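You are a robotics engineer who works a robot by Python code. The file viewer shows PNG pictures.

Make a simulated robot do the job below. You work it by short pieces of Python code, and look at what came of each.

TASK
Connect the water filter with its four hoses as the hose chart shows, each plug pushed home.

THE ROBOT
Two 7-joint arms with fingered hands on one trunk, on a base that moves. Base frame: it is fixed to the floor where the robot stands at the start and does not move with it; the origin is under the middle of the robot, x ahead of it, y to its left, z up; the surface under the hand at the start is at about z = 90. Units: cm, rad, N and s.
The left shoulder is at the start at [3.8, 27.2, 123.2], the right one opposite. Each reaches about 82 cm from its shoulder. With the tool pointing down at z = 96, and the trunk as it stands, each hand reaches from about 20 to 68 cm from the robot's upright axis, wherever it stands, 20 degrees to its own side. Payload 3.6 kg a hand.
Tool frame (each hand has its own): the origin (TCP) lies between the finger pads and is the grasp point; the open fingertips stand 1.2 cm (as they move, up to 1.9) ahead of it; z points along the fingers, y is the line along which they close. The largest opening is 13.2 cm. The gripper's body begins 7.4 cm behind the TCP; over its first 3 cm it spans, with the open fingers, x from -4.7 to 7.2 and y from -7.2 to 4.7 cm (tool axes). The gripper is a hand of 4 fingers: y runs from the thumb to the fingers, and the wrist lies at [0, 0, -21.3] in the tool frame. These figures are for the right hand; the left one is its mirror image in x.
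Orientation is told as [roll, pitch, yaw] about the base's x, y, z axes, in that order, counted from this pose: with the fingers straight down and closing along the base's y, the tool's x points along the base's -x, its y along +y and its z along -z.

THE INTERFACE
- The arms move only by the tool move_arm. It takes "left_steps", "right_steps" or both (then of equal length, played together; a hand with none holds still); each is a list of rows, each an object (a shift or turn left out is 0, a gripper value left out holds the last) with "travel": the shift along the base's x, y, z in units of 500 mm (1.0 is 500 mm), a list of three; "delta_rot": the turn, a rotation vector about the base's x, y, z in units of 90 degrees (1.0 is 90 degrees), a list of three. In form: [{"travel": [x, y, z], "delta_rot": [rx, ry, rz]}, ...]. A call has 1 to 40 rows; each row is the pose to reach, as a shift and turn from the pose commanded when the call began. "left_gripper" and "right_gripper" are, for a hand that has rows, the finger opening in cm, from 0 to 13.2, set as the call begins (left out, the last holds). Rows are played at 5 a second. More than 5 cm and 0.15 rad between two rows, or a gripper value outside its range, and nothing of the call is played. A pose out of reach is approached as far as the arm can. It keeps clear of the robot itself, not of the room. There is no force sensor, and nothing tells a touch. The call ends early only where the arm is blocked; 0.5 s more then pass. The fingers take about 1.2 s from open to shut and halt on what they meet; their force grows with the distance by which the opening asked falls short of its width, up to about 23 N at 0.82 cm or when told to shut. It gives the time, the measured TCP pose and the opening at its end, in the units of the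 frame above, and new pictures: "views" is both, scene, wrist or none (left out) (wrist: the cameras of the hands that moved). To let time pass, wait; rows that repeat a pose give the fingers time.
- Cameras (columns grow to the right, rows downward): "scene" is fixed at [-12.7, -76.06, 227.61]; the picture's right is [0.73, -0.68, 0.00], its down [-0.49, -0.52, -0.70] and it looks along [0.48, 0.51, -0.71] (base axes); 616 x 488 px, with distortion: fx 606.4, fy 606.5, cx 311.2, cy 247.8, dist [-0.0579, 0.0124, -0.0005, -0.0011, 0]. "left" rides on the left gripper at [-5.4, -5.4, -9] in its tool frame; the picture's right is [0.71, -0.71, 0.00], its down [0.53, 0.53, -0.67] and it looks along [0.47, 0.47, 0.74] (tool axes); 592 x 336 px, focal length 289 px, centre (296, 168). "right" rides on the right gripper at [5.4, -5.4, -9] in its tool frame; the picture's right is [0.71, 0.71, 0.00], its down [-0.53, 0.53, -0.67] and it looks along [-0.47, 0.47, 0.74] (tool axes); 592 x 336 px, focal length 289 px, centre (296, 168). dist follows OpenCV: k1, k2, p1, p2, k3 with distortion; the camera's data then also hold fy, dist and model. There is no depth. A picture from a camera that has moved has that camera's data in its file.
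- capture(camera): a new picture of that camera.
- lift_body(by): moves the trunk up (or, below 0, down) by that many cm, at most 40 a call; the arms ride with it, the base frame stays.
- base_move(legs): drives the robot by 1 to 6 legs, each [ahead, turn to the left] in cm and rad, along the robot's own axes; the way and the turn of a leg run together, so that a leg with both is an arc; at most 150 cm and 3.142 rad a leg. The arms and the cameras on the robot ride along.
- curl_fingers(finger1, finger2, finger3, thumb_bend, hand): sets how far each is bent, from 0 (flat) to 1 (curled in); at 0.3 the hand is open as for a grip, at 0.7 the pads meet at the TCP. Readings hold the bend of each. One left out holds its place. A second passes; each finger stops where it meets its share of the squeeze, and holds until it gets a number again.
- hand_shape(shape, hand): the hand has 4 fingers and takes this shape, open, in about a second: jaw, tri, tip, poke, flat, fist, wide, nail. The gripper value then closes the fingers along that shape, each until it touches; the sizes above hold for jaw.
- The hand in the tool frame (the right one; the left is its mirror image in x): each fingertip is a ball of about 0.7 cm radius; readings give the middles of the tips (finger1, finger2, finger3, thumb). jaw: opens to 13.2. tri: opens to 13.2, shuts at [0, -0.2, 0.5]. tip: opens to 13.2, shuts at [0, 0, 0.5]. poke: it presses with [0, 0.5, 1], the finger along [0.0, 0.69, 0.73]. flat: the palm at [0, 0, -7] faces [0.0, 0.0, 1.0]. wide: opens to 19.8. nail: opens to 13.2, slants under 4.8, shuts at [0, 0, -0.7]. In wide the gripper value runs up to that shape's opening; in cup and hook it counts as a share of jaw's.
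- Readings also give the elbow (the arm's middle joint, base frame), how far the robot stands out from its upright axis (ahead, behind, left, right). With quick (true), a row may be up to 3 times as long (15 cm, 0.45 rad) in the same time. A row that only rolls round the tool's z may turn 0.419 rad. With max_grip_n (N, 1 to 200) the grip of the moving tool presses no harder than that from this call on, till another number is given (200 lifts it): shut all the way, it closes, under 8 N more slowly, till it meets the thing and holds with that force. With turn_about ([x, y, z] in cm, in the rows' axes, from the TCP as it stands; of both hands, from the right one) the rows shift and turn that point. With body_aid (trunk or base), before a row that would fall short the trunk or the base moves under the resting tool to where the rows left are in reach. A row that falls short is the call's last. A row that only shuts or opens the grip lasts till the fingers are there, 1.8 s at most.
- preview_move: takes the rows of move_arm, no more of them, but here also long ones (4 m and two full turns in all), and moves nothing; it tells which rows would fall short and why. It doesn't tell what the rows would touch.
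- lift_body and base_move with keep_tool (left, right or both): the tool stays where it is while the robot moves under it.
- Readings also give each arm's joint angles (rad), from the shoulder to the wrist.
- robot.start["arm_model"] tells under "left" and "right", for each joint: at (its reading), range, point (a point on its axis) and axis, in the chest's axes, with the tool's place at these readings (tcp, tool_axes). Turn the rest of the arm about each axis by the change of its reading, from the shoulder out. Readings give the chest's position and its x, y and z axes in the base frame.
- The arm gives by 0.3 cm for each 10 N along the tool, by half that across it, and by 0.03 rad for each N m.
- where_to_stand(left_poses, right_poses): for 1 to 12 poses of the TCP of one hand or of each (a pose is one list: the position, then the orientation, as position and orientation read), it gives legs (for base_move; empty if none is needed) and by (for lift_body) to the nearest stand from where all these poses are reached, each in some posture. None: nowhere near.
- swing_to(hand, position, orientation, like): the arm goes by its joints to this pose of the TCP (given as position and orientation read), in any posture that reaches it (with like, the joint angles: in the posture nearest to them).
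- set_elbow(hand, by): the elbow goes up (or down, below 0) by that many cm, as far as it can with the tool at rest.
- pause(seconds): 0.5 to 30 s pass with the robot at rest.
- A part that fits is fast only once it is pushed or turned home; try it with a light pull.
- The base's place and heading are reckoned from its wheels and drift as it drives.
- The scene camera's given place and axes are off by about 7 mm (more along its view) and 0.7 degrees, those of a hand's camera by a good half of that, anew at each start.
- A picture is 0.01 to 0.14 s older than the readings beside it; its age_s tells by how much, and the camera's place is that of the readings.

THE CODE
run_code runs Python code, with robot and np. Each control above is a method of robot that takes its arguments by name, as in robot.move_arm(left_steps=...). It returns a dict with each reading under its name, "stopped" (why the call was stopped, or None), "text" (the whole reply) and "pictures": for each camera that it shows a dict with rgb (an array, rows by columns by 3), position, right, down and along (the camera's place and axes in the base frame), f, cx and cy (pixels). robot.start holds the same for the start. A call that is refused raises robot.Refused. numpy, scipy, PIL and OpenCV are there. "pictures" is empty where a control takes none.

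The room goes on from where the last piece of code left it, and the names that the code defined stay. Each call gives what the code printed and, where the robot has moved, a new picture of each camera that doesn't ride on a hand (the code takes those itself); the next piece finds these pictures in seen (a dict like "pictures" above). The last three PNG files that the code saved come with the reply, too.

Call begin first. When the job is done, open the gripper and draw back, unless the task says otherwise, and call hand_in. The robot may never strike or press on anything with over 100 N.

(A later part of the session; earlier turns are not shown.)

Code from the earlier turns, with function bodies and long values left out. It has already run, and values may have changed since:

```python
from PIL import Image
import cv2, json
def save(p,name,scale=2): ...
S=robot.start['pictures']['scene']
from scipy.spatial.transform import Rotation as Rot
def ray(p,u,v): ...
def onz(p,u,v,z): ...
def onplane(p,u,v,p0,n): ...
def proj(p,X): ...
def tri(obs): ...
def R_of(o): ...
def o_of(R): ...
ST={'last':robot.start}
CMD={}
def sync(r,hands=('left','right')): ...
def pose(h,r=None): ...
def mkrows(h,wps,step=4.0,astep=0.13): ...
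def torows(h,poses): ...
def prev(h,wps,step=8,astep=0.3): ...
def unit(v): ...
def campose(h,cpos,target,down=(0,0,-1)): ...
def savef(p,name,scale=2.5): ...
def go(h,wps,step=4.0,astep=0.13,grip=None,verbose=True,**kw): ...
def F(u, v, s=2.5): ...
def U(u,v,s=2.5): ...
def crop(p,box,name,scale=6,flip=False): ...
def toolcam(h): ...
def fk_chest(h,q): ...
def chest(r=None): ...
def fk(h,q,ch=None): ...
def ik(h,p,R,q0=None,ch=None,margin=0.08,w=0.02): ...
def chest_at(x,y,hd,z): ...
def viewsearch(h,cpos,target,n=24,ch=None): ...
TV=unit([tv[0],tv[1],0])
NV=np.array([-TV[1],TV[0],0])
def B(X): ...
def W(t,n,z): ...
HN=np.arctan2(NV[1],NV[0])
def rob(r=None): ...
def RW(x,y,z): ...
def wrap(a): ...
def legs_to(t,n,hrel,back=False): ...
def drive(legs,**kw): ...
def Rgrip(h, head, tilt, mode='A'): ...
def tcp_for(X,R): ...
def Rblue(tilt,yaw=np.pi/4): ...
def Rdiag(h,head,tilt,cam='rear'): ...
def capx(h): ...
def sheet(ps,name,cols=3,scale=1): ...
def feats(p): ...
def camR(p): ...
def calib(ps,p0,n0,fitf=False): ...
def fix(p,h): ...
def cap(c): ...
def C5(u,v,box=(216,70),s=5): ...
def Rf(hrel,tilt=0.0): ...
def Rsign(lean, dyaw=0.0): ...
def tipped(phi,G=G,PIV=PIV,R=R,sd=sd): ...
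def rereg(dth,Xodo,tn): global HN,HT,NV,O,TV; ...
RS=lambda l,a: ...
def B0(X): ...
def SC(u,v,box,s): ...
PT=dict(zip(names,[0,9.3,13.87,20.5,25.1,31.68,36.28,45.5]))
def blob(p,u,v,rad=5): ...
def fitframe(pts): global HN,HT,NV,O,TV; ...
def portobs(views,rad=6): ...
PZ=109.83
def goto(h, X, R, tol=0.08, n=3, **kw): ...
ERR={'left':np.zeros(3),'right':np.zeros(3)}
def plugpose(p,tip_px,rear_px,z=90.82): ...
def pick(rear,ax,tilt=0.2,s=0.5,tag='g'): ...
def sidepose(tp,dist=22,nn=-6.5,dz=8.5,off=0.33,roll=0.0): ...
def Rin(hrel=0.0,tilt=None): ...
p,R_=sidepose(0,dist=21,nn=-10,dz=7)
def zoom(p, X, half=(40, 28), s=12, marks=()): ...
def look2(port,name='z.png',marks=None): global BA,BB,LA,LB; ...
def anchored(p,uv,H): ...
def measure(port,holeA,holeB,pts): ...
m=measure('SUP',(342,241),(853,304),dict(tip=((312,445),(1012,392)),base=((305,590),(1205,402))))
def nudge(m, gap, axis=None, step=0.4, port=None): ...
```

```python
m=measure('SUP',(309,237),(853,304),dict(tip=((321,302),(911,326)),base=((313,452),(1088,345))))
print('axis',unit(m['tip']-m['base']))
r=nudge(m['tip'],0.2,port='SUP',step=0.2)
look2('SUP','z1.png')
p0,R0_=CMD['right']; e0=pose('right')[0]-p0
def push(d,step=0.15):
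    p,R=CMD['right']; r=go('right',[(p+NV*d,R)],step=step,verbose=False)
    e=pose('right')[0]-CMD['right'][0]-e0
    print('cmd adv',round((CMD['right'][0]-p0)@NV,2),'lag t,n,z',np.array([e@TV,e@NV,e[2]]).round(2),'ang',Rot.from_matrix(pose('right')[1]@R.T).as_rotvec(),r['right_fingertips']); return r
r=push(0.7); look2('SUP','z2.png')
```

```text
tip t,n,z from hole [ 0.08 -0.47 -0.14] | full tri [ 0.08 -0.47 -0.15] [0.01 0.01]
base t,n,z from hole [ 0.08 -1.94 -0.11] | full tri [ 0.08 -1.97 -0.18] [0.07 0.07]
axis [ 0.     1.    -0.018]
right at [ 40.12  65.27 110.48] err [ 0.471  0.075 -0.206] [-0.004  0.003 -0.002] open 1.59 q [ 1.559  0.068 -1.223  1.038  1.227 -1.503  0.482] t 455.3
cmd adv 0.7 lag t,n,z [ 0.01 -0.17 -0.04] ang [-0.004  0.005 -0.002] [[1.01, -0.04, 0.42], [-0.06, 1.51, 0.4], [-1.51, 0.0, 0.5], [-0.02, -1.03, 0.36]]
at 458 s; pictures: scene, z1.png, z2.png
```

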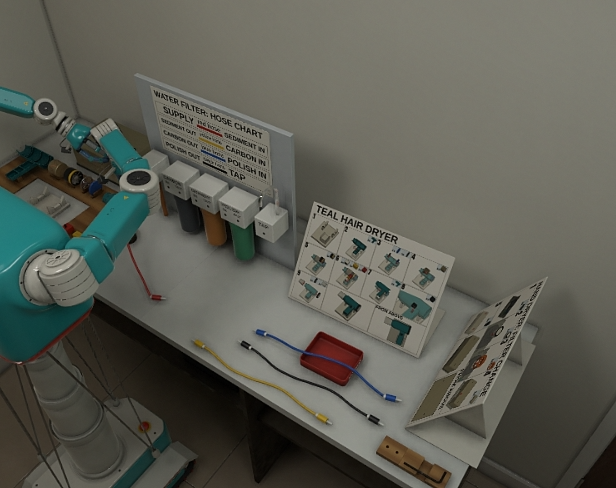

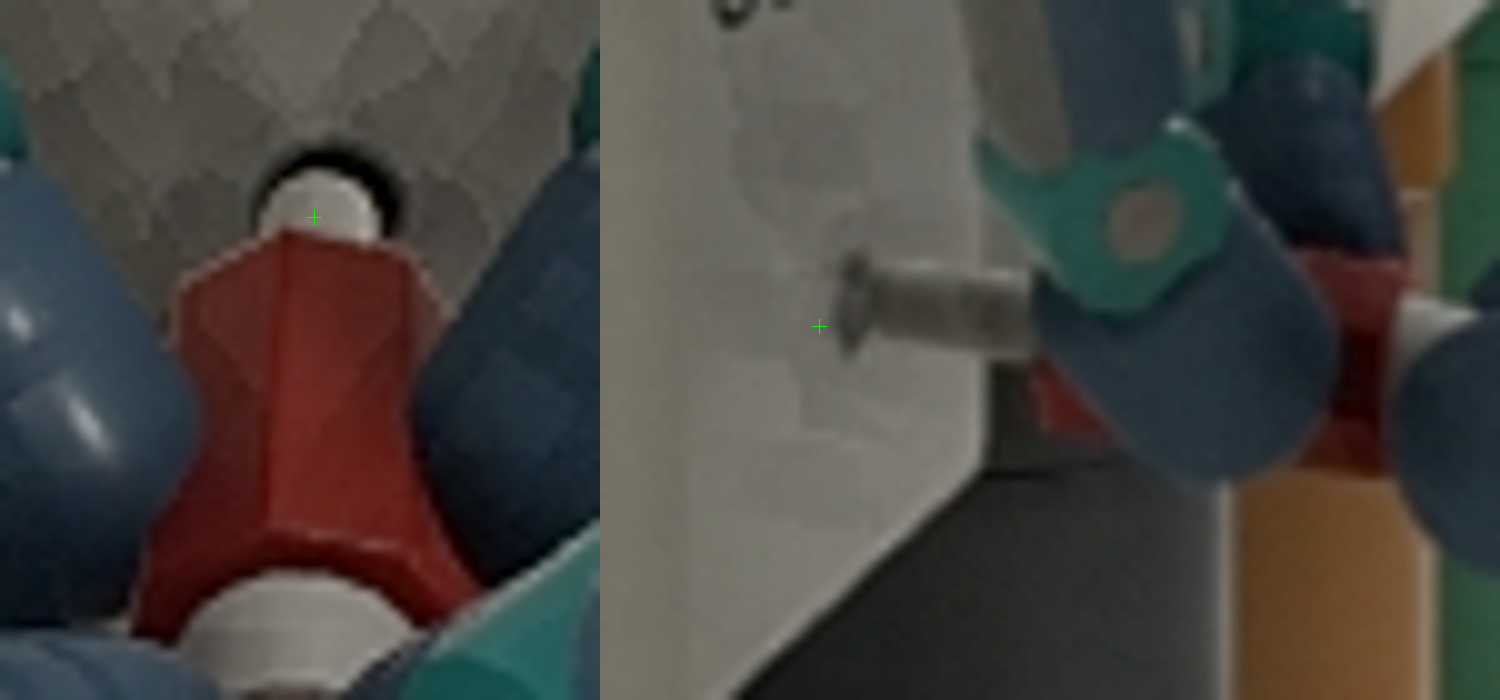

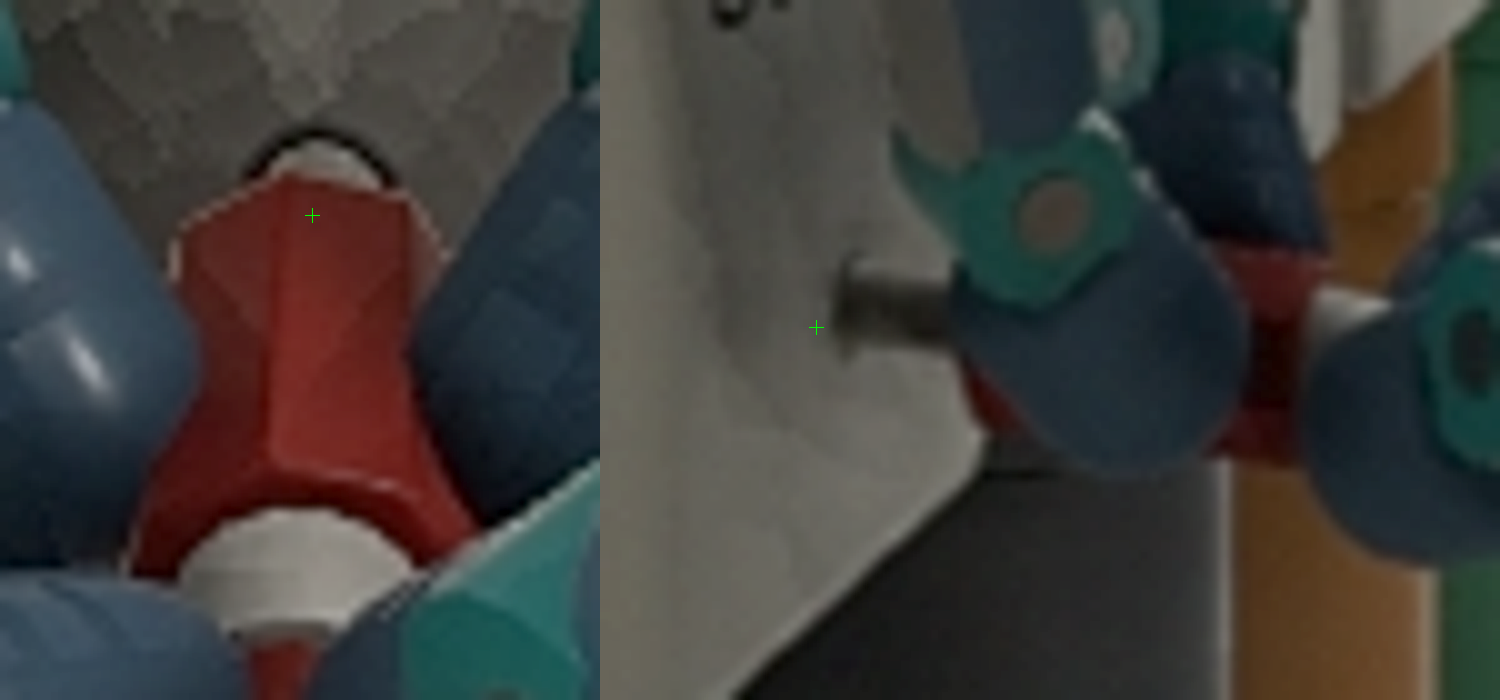

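```python
r=push(0.4); r=push(0.3); look2('SUP','z1.png')
r=push(0.3); r=push(0.2); look2('SUP','z2.png')
```

```text
cmd adv 1.1 lag t,n,z [-0.01 -0.26  0.08] ang [-0.004  0.005 -0.002] [[1.01, -0.04, 0.42], [-0.06, 1.51, 0.4], [-1.51, 0.0, 0.5], [-0.02, -1.03, 0.36]]
cmd adv 1.4 lag t,n,z [ 0.03 -0.32  0.  ] ang [-0.004  0.006 -0.002] [[1.01, -0.04, 0.42], [-0.06, 1.51, 0.4], [-1.51, 0.0, 0.5], [-0.02, -1.03, 0.36]]
cmd adv 1.7 lag t,n,z [-0.06 -0.59 -0.02] ang [-0.005  0.01  -0.004] [[1.01, -0.04, 0.42], [-0.06, 1.51, 0.4], [-1.51, 0.0, 0.5], [-0.02, -1.03, 0.36]]
cmd adv 1.9 lag t,n,z [-0.03 -0.6   0.05] ang [-0.006  0.011 -0.004] [[1.01, -0.04, 0.42], [-0.06, 1.51, 0.4], [-1.51, 0.0, 0.5], [-0.02, -1.03, 0.36]]
at 462 s; pictures: scene, z1.png, z2.png
```

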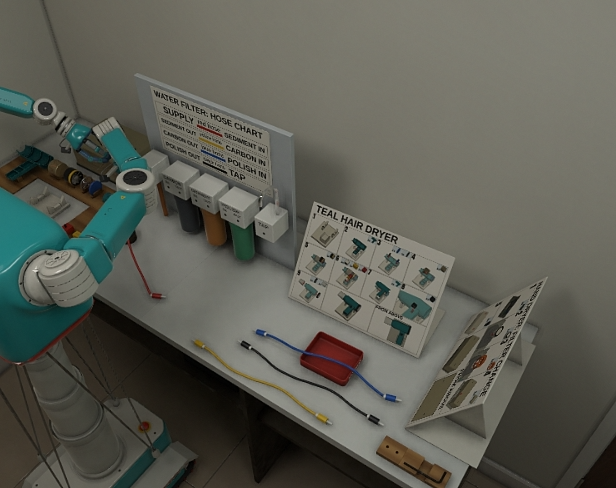

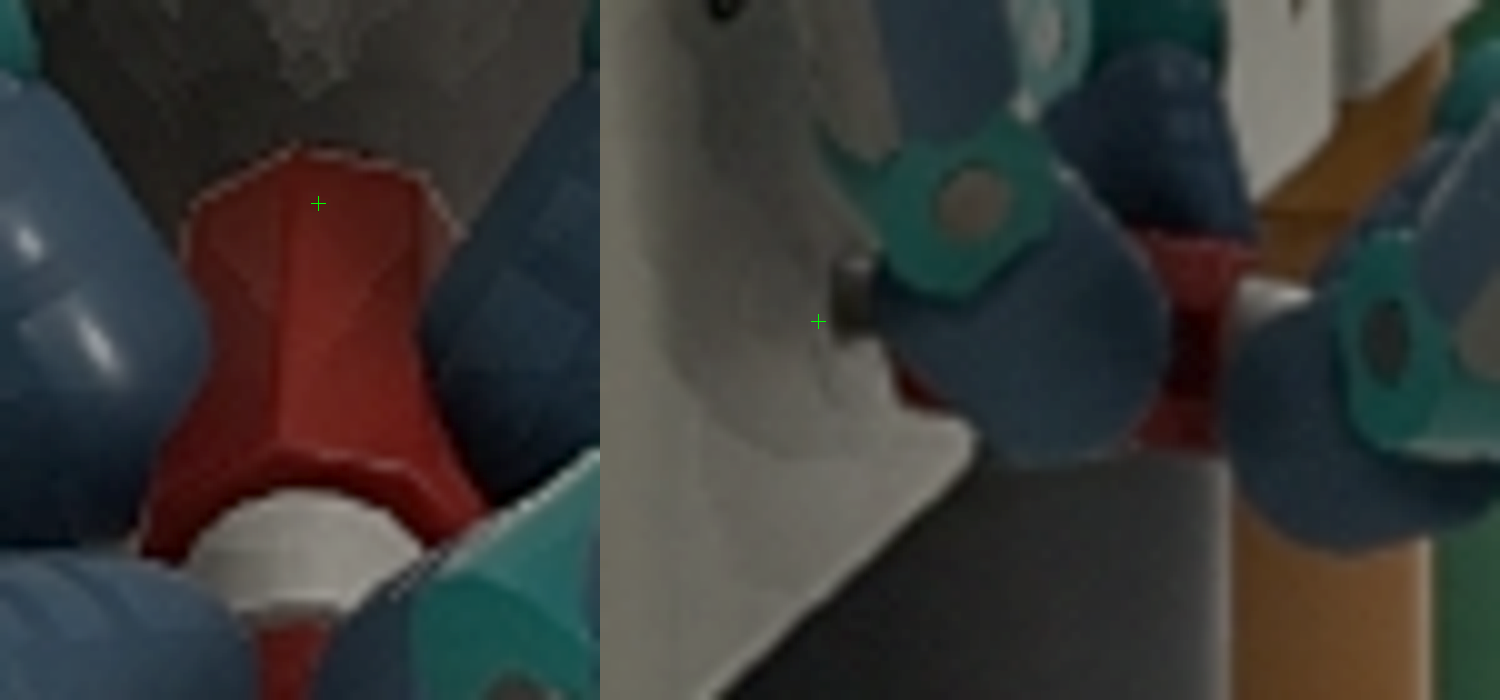

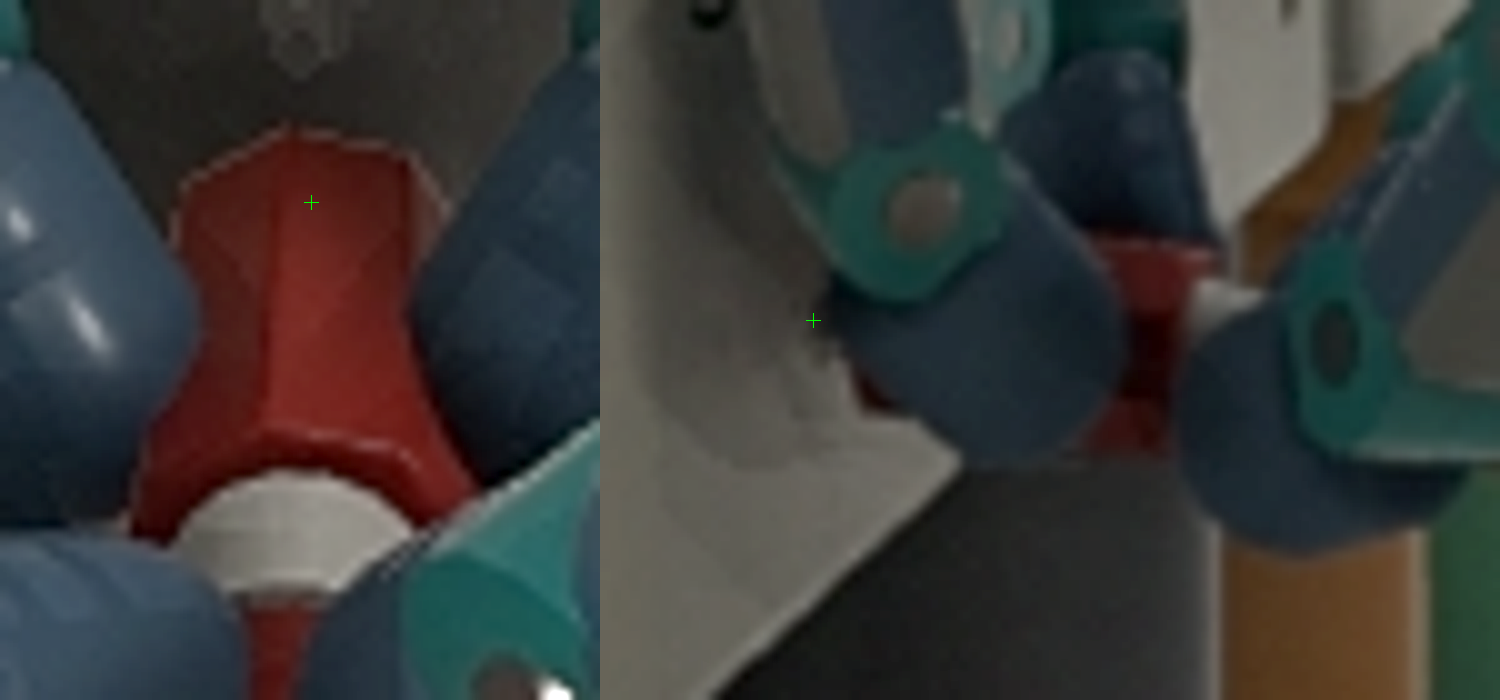

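```python
def shiftpx(p1,p2,X,half=8):
    u,v=proj(p1,X); u,v=int(round(u)),int(round(v)); g1=cv2.cvtColor(np.asarray(p1['rgb']).astype(np.uint8),cv2.COLOR_RGB2GRAY).astype(np.float32); g2=cv2.cvtColor(np.asarray(p2['rgb']).astype(np.uint8),cv2.COLOR_RGB2GRAY).astype(np.float32)
    k=5; t=cv2.resize(g1[v-half:v+half,u-half:u+half],None,fx=k,fy=k,interpolation=cv2.INTER_CUBIC); w=cv2.resize(g2[v-half-10:v+half+10,u-half-10:u+half+10],None,fx=k,fy=k,interpolation=cv2.INTER_CUBIC)
    res=cv2.matchTemplate(w,t,cv2.TM_CCOEFF_NORMED); _,mx,_,loc=cv2.minMaxLoc(res); return np.array(loc)/k-10,round(mx,2)
H=W(PT['SUP'],0,PZ); ref=LB
for d in (0.2,0.2,0.2):
    r=push(d); r=robot.pause(seconds=0.5); ST['last']=r; lb=cap('left')
    print('plug px',shiftpx(ref,lb,H-NV*2.7),'box px',shiftpx(ref,lb,H+TV*3+[0,0,-2.2]))
look2('SUP','z2.png')
```

```text
cmd adv 2.1 lag t,n,z [-0.07 -0.59  0.01] ang [-0.006  0.011 -0.004] [[1.01, -0.04, 0.42], [-0.06, 1.51, 0.4], [-1.51, 0.0, 0.5], [-0.02, -1.03, 0.36]]
plug px (array([3., 1.]), 0.99) box px (array([ 0.4, -0.6]), 0.97)
cmd adv 2.3 lag t,n,z [ 0.01 -0.46 -0.05] ang [-0.006  0.011 -0.004] [[1.01, -0.04, 0.42], [-0.06, 1.51, 0.4], [-1.51, 0.0, 0.5], [-0.02, -1.03, 0.36]]
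plug px (array([5. , 0.8]), 0.99) box px (array([ 1.2, -1.2]), 0.95)
cmd adv 2.5 lag t,n,z [ 0.02 -0.62 -0.05] ang [-0.01   0.01  -0.001] [[1.01, -0.04, 0.42], [0.06, 1.53, 0.52], [-1.51, 0.0, 0.5], [-0.02, -1.03, 0.36]]
plug px (array([6.4, 0.4]), 0.99) box px (array([ 2. , -1.8]), 0.94)
at 467 s; pictures: scene, z2.png
```

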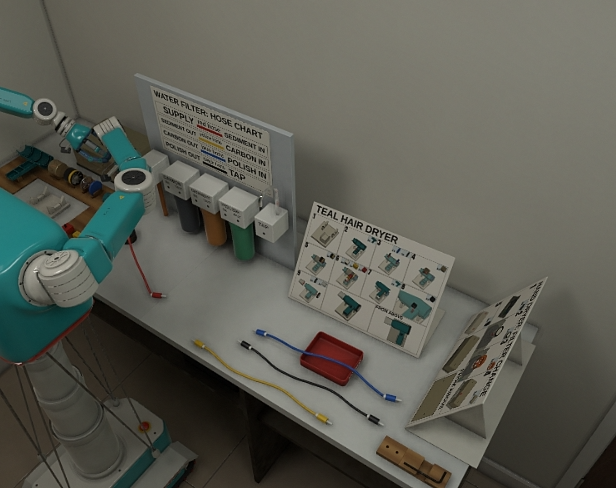

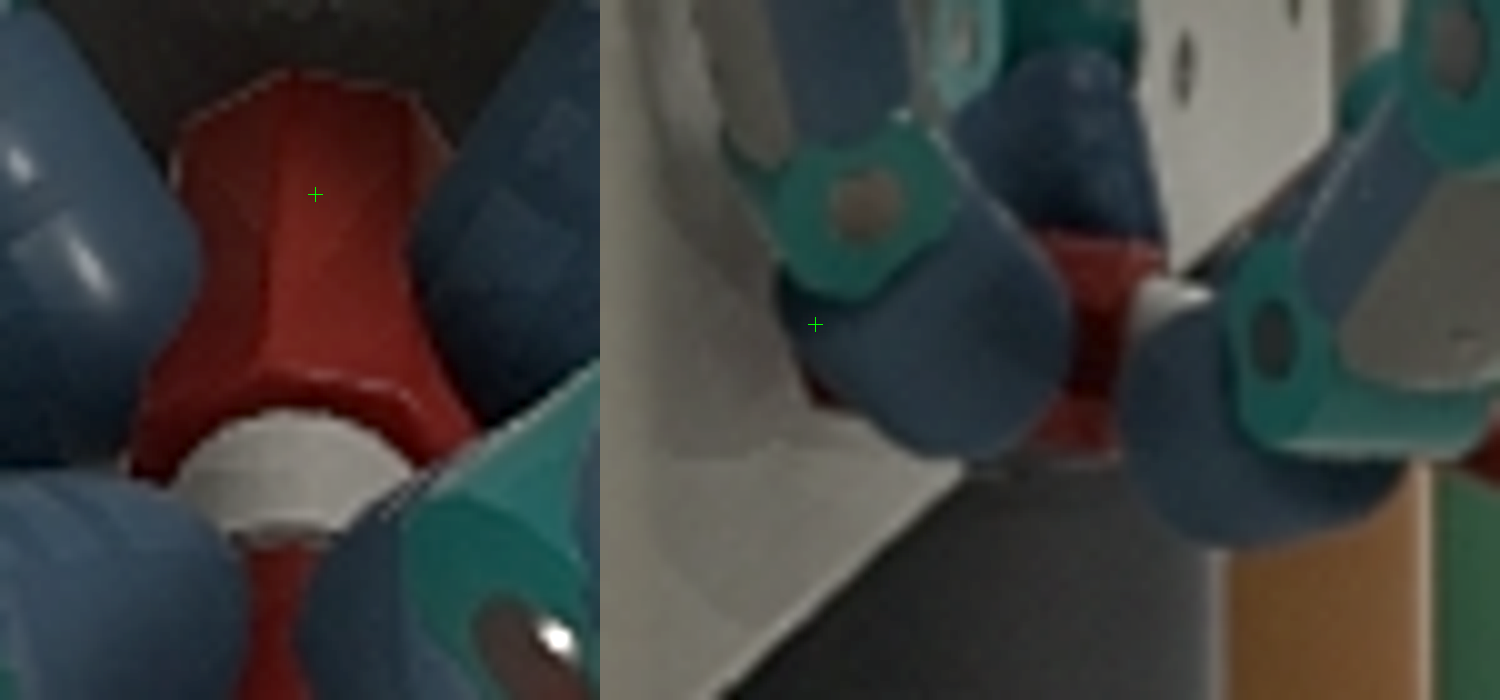

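```python
def relpx(ref,port):
    r=robot.pause(seconds=0.5); ST['last']=r; lb=cap('left'); H=W(PT[port],0,PZ)
    a_,m1=shiftpx(ref,lb,H-NV*2.4); b_,m2=shiftpx(ref,lb,H+TV*2+[0,0,-2.2]); print('   plug',a_,m1,'box',b_,m2,'plug-box',(a_-b_).round(1))
ref=LB
for d in (0.2,-0.4,-0.4,-0.3,-0.3):
    r=push(d); relpx(ref,'SUP')
look2('SUP','z2.png')
```

```text
cmd adv 2.7 lag t,n,z [-0.06 -0.89  0.05] ang [-0.009  0.006  0.   ] [[1.01, -0.04, 0.42], [0.06, 1.53, 0.52], [-1.51, 0.0, 0.5], [-0.02, -1.03, 0.36]]
   plug [ 0.8 -0.4] 0.99 box [ 0.8 -0.4] 0.99 plug-box [0. 0.]
cmd adv 2.3 lag t,n,z [-0.06 -0.5   0.05] ang [-0.006  0.005 -0.002] [[1.01, -0.04, 0.42], [0.06, 1.53, 0.52], [-1.51, 0.0, 0.5], [-0.02, -1.03, 0.36]]
   plug [-1.   0.8] 0.99 box [-1.   0.6] 0.99 plug-box [0.  0.2]
cmd adv 1.9 lag t,n,z [-0.05 -0.1   0.06] ang [-0.005  0.003 -0.004] [[1.01, -0.04, 0.42], [0.06, 1.53, 0.52], [-1.51, 0.0, 0.5], [-0.02, -1.03, 0.36]]
   plug [-2.6  1.6] 0.98 box [-2.4  1.4] 0.99 plug-box [-0.2  0.2]
cmd adv 1.6 lag t,n,z [-0.05  0.17  0.07] ang [-0.001  0.001 -0.004] [[1.01, -0.04, 0.42], [0.06, 1.53, 0.52], [-1.51, 0.0, 0.5], [-0.02, -1.03, 0.36]]
   plug [-4.2  1.6] 0.98 box [-3.8  1.6] 0.99 plug-box [-0.4  0. ]
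cmd adv 1.3 lag t,n,z [-0.03  0.46  0.07] ang [ 0.001 -0.    -0.004] [[1.01, -0.04, 0.42], [0.06, 1.53, 0.52], [-1.51, 0.0, 0.5], [-0.02, -1.03, 0.36]]
   plug [-4.8  1.8] 0.98 box [-4.4  2. ] 0.99 plug-box [-0.4 -0.2]
at 473 s; pictures: scene, z2.png
```

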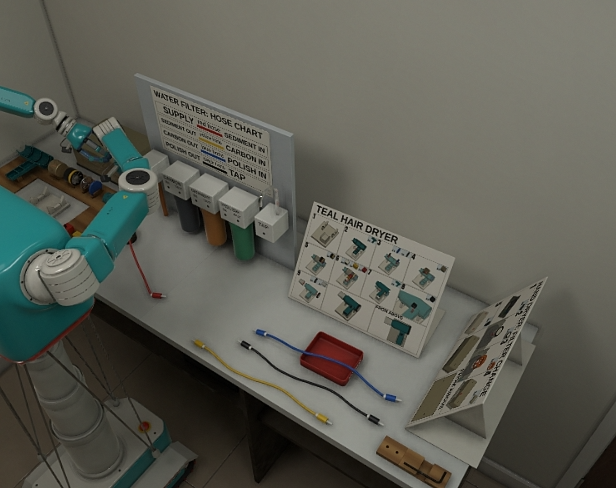

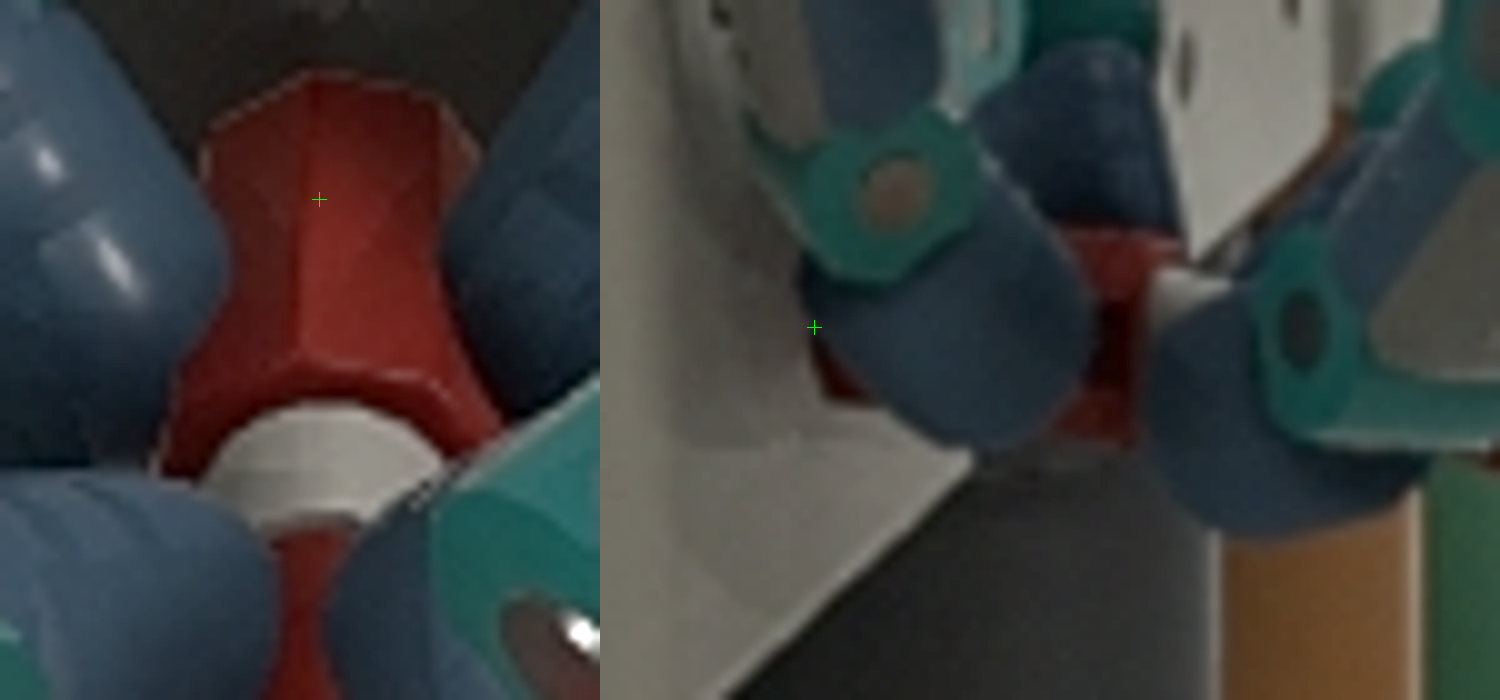

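```python
def release():
    p,R=CMD['right']; e=pose('right')[0]-p-e0
    go('right',[(p+NV*(e@NV),R)],step=0.2,verbose=False); p=CMD['right'][0]
    go('right',[(p-NV*0.15,R)],step=0.03,grip=2.7,verbose=False)
    go('right',[(p-NV*1.2+[0,0,0.3],R)],step=0.4,verbose=False)
    return go('right',[(p-NV*2.5+[0,0,2],R),(p-NV*4+[0,0,7],R)],step=1.0,grip=3.6)
r=release()
look2('SUP','z2.png'); savef(LB,'l.png',2)
```

```text
right at [ 37.79  64.73 117.6 ] err [ 0.351  0.067 -0.086] [ 0.001  0.001 -0.001] open 3.45 q [ 1.662  0.133 -1.159  1.168  1.309 -1.621  0.553] t 478.9
at 479 s; pictures: scene, z2.png, l.png
```

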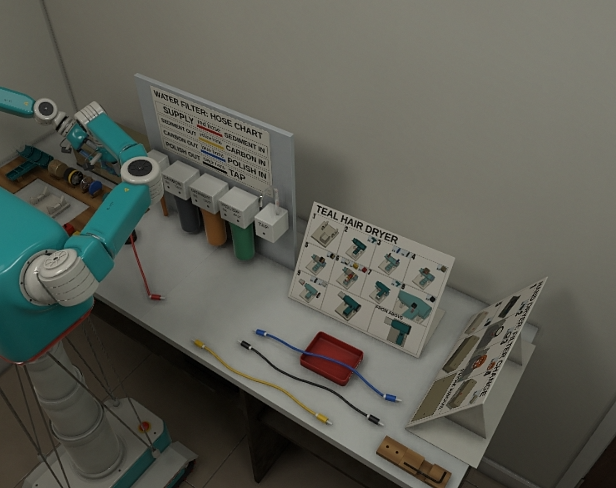

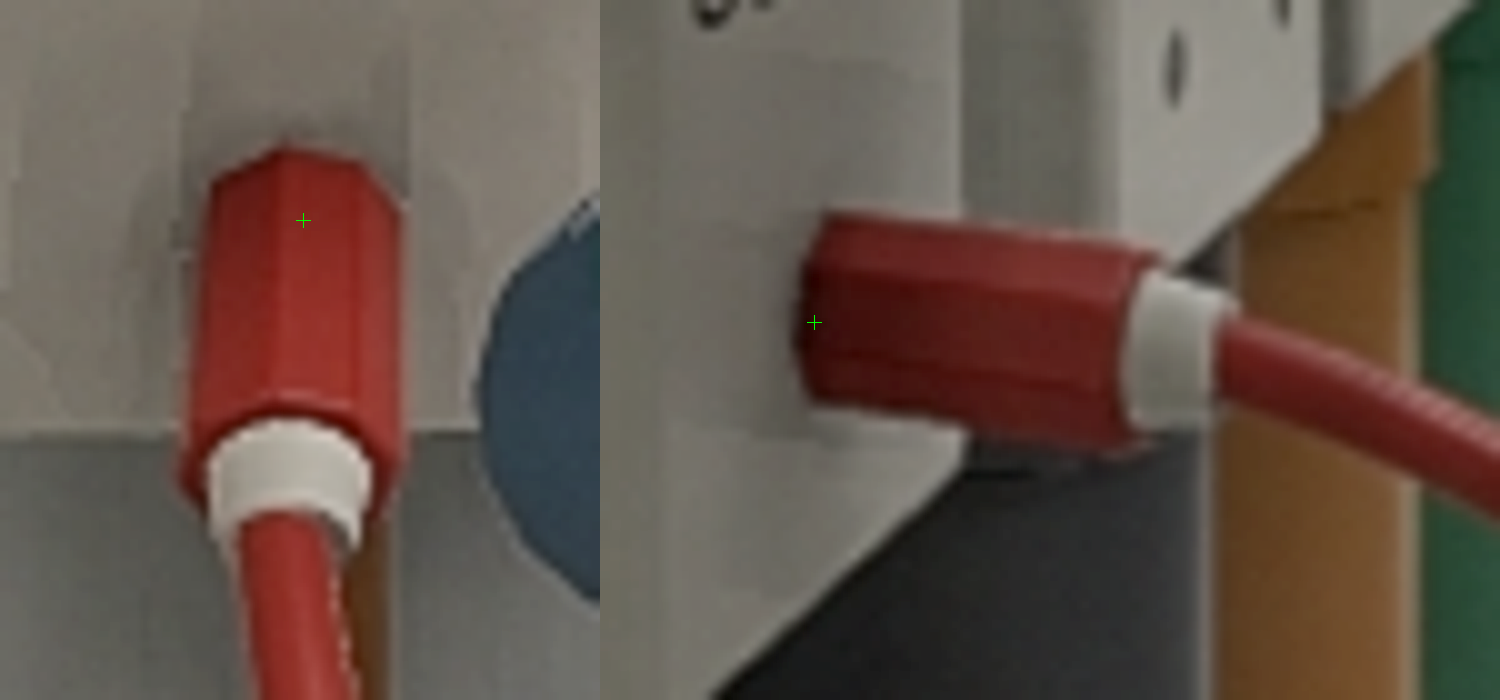

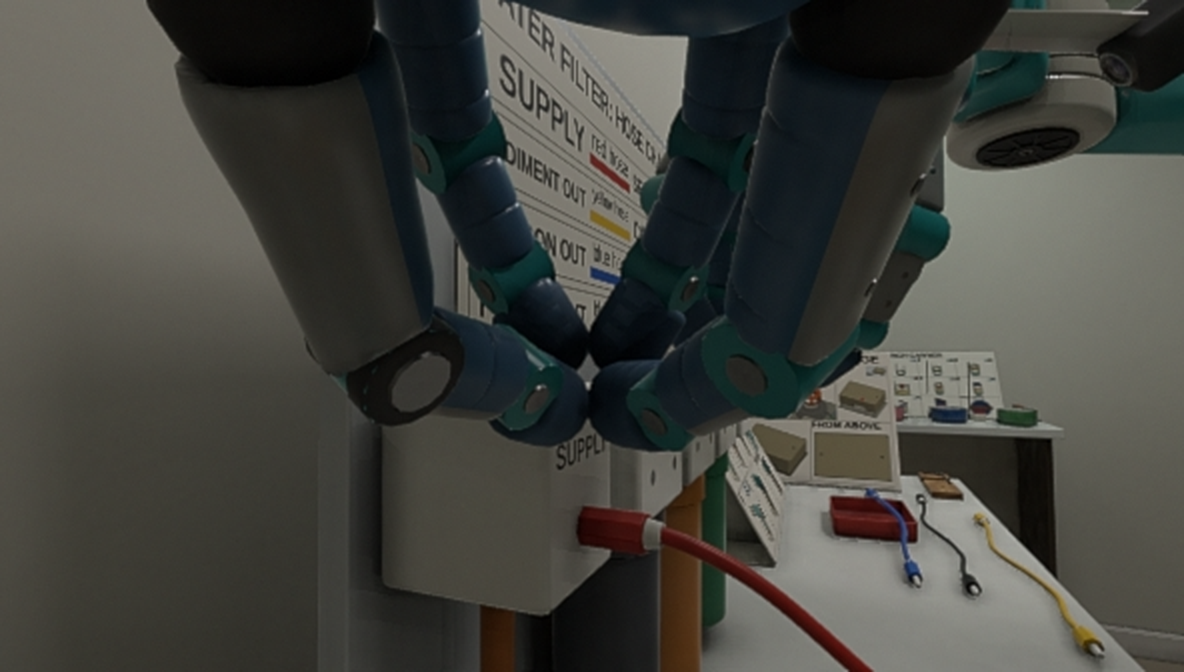

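```python
def scB(u,v,z=90.8): return B0(onz(S,u,v,z))-np.array([0.3,1.8,0])
print(scB(150,297),scB(166,299))
R=Rdiag('right',HN-0.9,0.1)
r=go('right',[(tcp_for(W(18,-20,116),Rin(-0.3)),Rin(-0.3)),(tcp_for(W(24,-24,104),R),R)],step=3,grip=9)
a=cap('right'); savef(a,'r.png',2.5); crop(cap('scene'),(80,200,280,380),'s.png',5)
```

```text
[ 21.14 -25.38  90.8 ] [ 25.597 -23.293  90.8  ]
right at [ 27.43  37.71 104.27] err [ 0.392  0.196 -0.228] [-0.002  0.003  0.   ] open 8.96 q [ 1.21   0.808 -1.321  2.243  1.279 -1.602  1.773] t 482.4
at 482 s; pictures: scene, r.png, s.png
```

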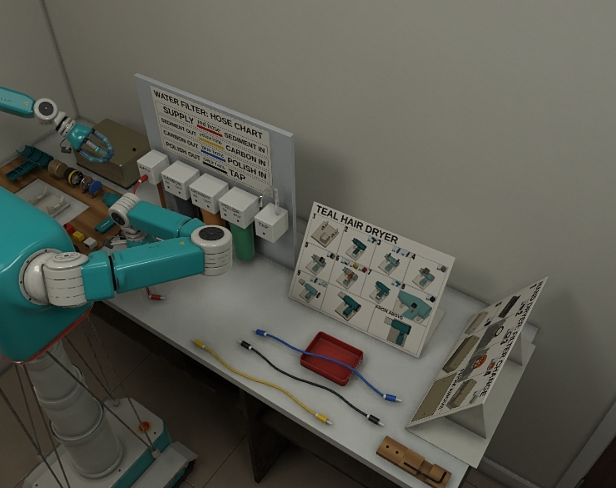

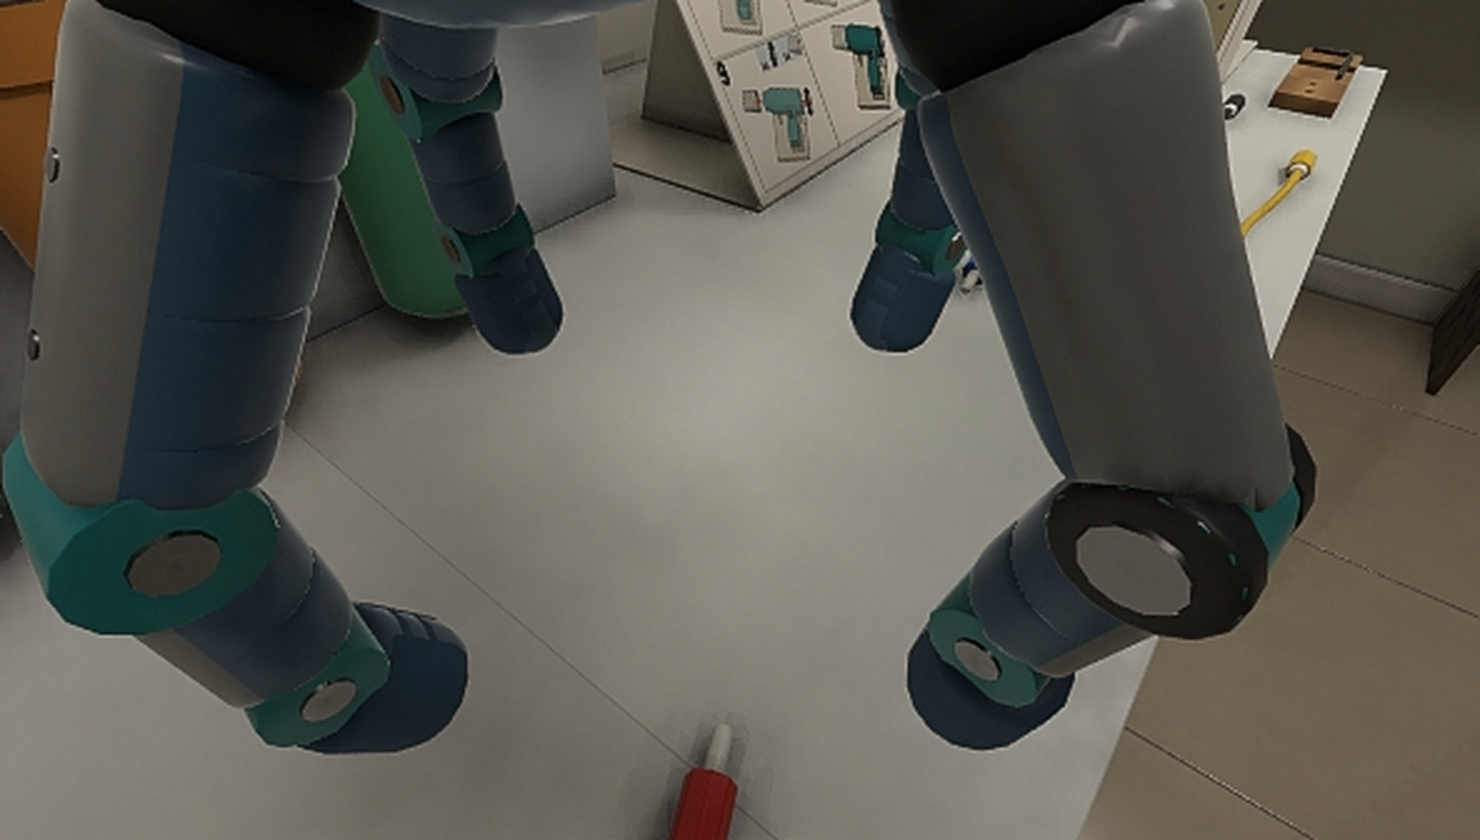

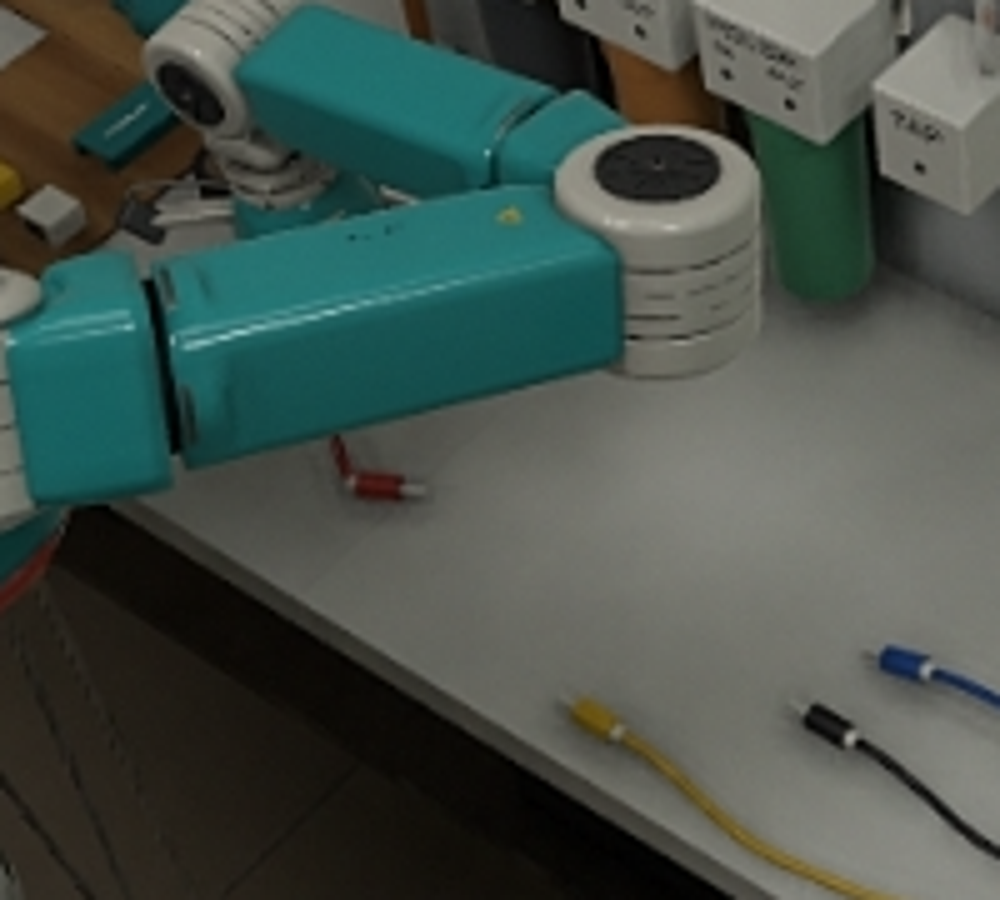

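```python
R=Rdiag('right',HN-1.55,0.1)
r=go('right',[(tcp_for(W(22,-26,100),R),R),(tcp_for(W(20.5,-26,96),R),R)],step=2,grip=7)
a=cap('right'); savef(a,'r.png',2.5)
```

```text
right at [24.71 40.5  96.36] err [ 0.409  0.034 -0.138] [-0.002  0.002  0.009] open 6.97 q [ 1.061  0.614 -1.395  2.087  1.122 -1.607  2.426] t 484.4
at 484 s; pictures: scene, r.png
```

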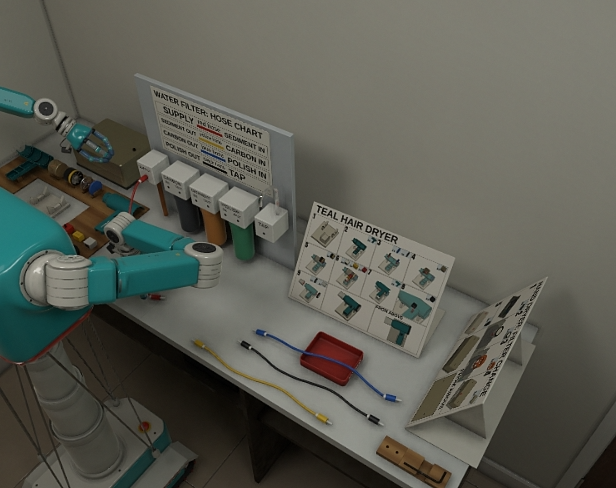

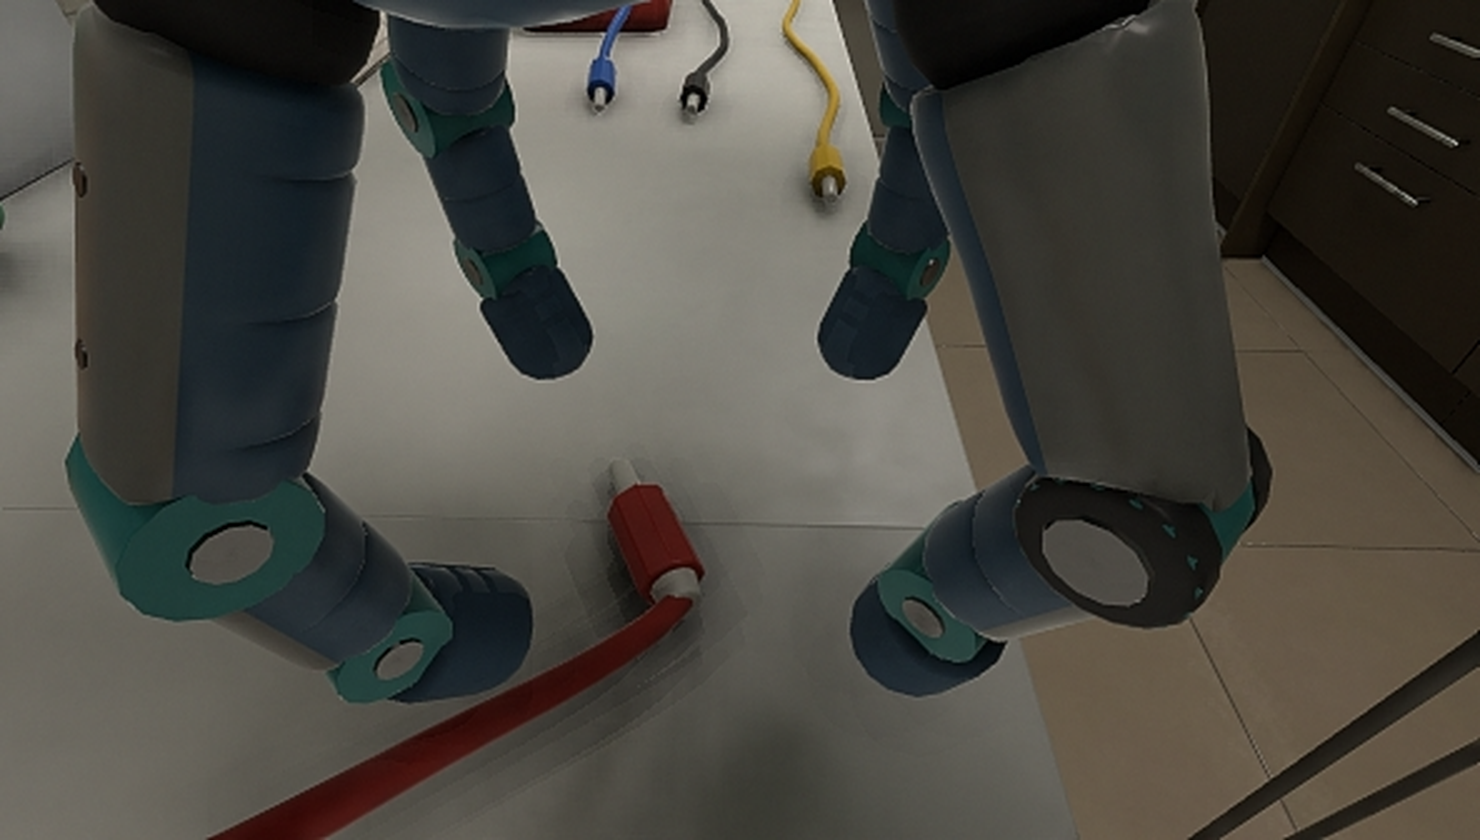

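```python
def bythick(p,u,v,wpx,d=0.62):
    o,dr=ray(p,u,v); depth=d*p['f']/wpx; return o+dr*depth/(dr@p['along'])
img=np.asarray(a['rgb']).astype(float)[::-1,::-1]
red=(img[...,0]-0.5*(img[...,1]+img[...,2])); 
for x in (255,240,220,200,180,160,140,120):
    col=red[235:336,x]; m_=col>0.5*col.max(); ys=np.where(m_)[0]+235; y=ys.mean()
    col2=red[235:336,x-4]; y2=np.where(col2>0.5*col2.max())[0].mean()+235; sl=(y2-y)/4
    w=len(ys)/np.hypot(1,sl); print(x,round(y),round(w,1),B(bythick(a,591-x,335-y,w)))
rear,ax=plugpose(a,F(620,466),F(681,600))
```

```text
255 253 11.1 [ 20.844 -23.93   89.91 ]
240 264 12.7 [ 19.306 -23.534  91.391]
220 275 14.4 [ 18.112 -23.022  92.557]
200 286 15.9 [ 17.232 -22.571  93.345]
180 296 17.0 [ 16.639 -22.092  93.767]
160 307 17.8 [ 16.154 -21.601  93.963]
140 318 17.8 [ 15.878 -20.913  93.676]
120 326 18.4 [ 15.55  -20.432  93.835]
plug rear [ 21.119 -24.913  90.82 ] len 4.48 hrel -1.121
at 484 s; pictures: none, as the robot has not moved
```

```python
def fl(hrel): 
    f=np.array([np.cos(HN+hrel),np.sin(HN+hrel),0]); return f,np.array([-f[1],f[0],0])
hrel=-1.65; f_,l_=fl(hrel); R=Rin(hrel,0.1)
X=rear+f_*0.6+l_*0.8
r=goto('right',[X[0],X[1],93.5],R,step=1.2,grip=6.5); b=cap('right')
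r=goto('right',[X[0],X[1],91.25],R,step=0.6,n=1); c=cap('right')
X=rear+f_*0.6+l_*0.4
for g in (5.5,4.5,3.4):
    r=go('right',[(tcp_for([X[0],X[1],91.2],R)+ERR['right'],R)],grip=g,verbose=False)
r=robot.pause(seconds=0.6); ST['last']=r
d=cap('right')
def strip(ps,name,box=(176,80,386,290),s=2.4):
    ims=[np.asarray(p_['rgb'])[::-1,::-1][box[1]:box[3],box[0]:box[2]] for p_ in ps]; im=np.hstack(ims).astype(np.uint8)
    Image.fromarray(im).resize((int(im.shape[1]*s),int(im.shape[0]*s)),Image.BICUBIC).save(name)
strip([b,c,d],'g.png'); savef(d,'r.png',2.5)
```

```text
right tips at [ 21.887 -24.15   93.712] err [ 0.039 -0.102  0.212] ang [0.003 0.001 0.001] open 6.44 q [ 1.02  0.64 -1.41  2.02  1.08 -1.55  2.44] t 487.0
right tips at [ 21.905 -24.03   91.282] err [ 0.159 -0.092  0.032] ang [0.005 0.    0.002] open 6.45 q [ 0.98  0.62 -1.44  1.96  1.03 -1.51  2.42] t 488.5
at 492 s; pictures: scene, g.png, r.png
```

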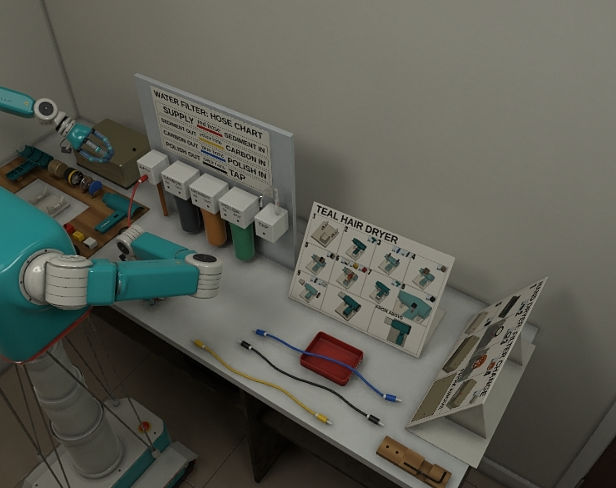

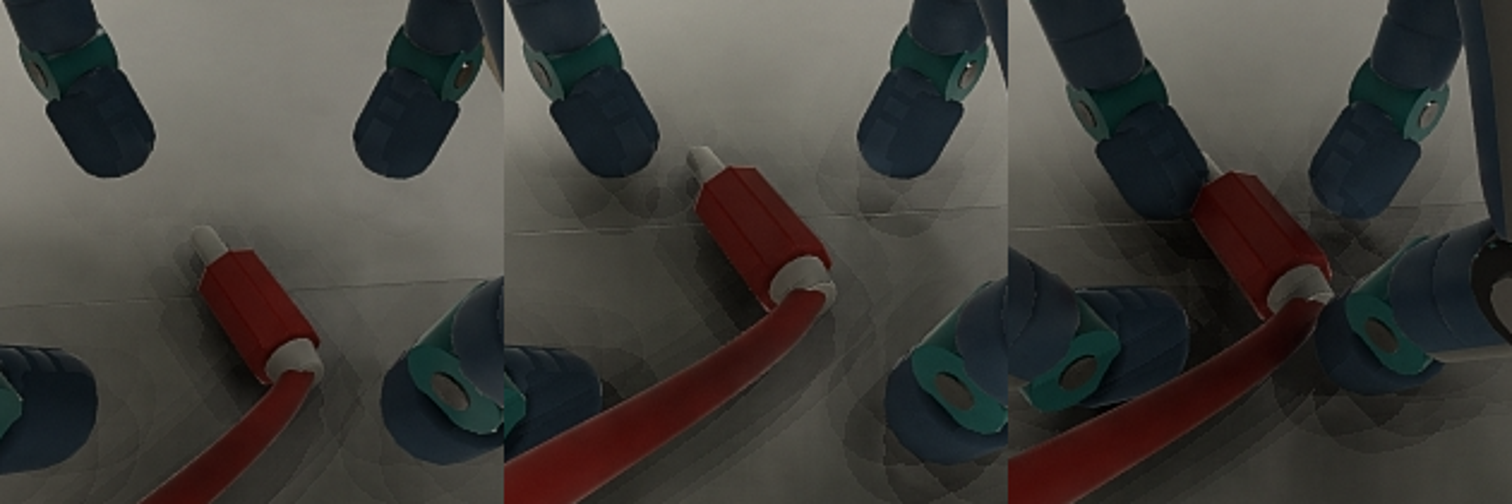

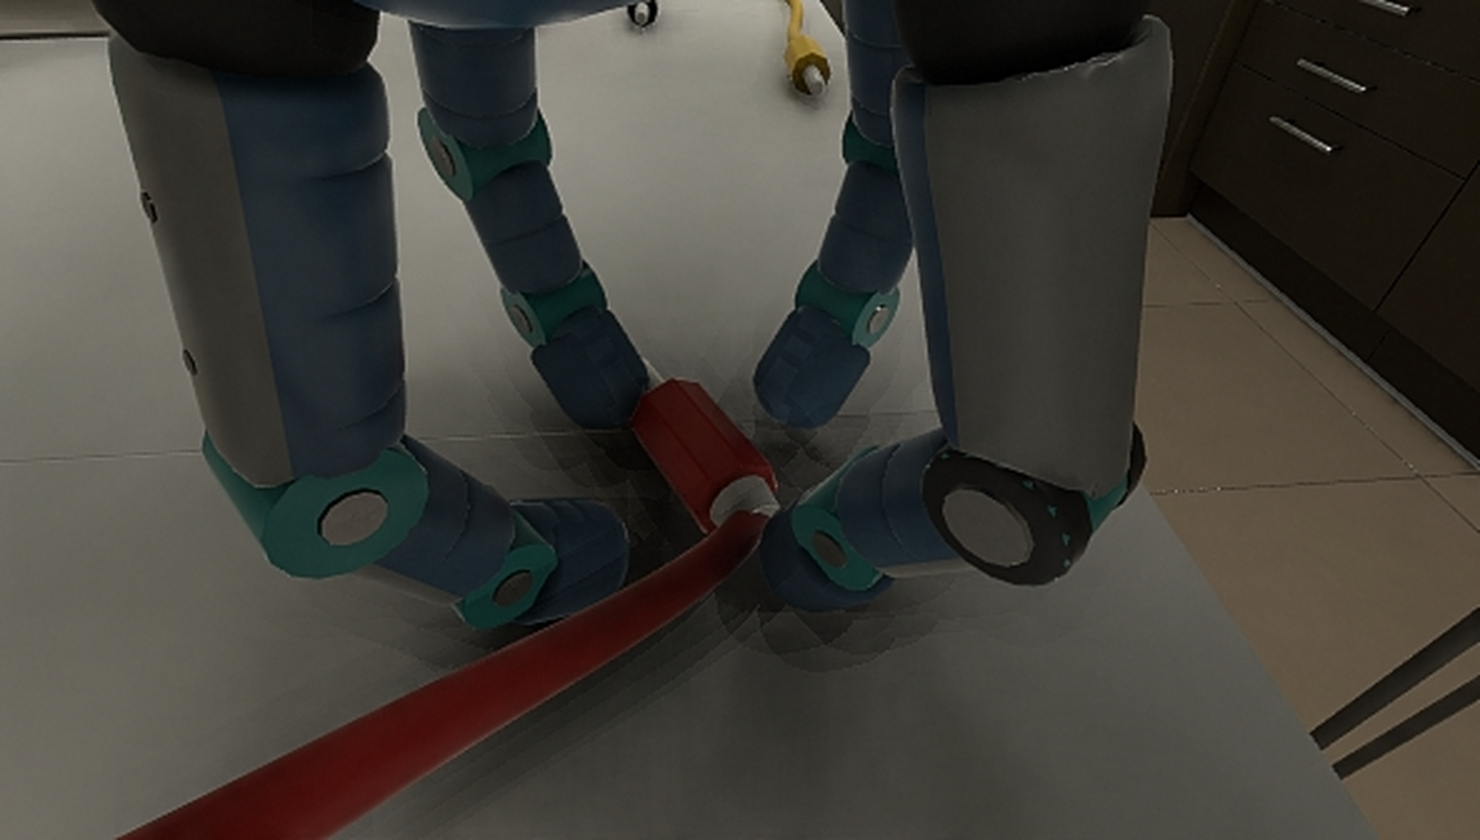

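```python
rear=onz(d,*F(752,513),90.85); print(B(rear))
hrel=-1.45; f_,l_=fl(hrel); R=Rin(hrel,0.2)
X=rear+f_*0.55+l_*0.05
r=goto('right',[X[0],X[1],91.25],R,step=0.3,astep=0.05,n=1); b=cap('right')
r=go('right',[(tcp_for([X[0],X[1],91.18],R)+ERR['right'],R)],grip=2.6,verbose=False); r=robot.pause(seconds=0.6); ST['last']=r
c=cap('right'); strip([b,c],'g.png',s=3.4)
```

```text
[ 20.807 -25.316  90.85 ]
right tips at [ 21.323 -25.283  91.36 ] err [-0.085  0.005  0.11 ] ang [-0.003  0.003  0.001] open 3.48 q [ 1.03  0.55 -1.51  1.96  1.02 -1.6   2.33] t 493.8
at 496 s; pictures: scene, g.png
```

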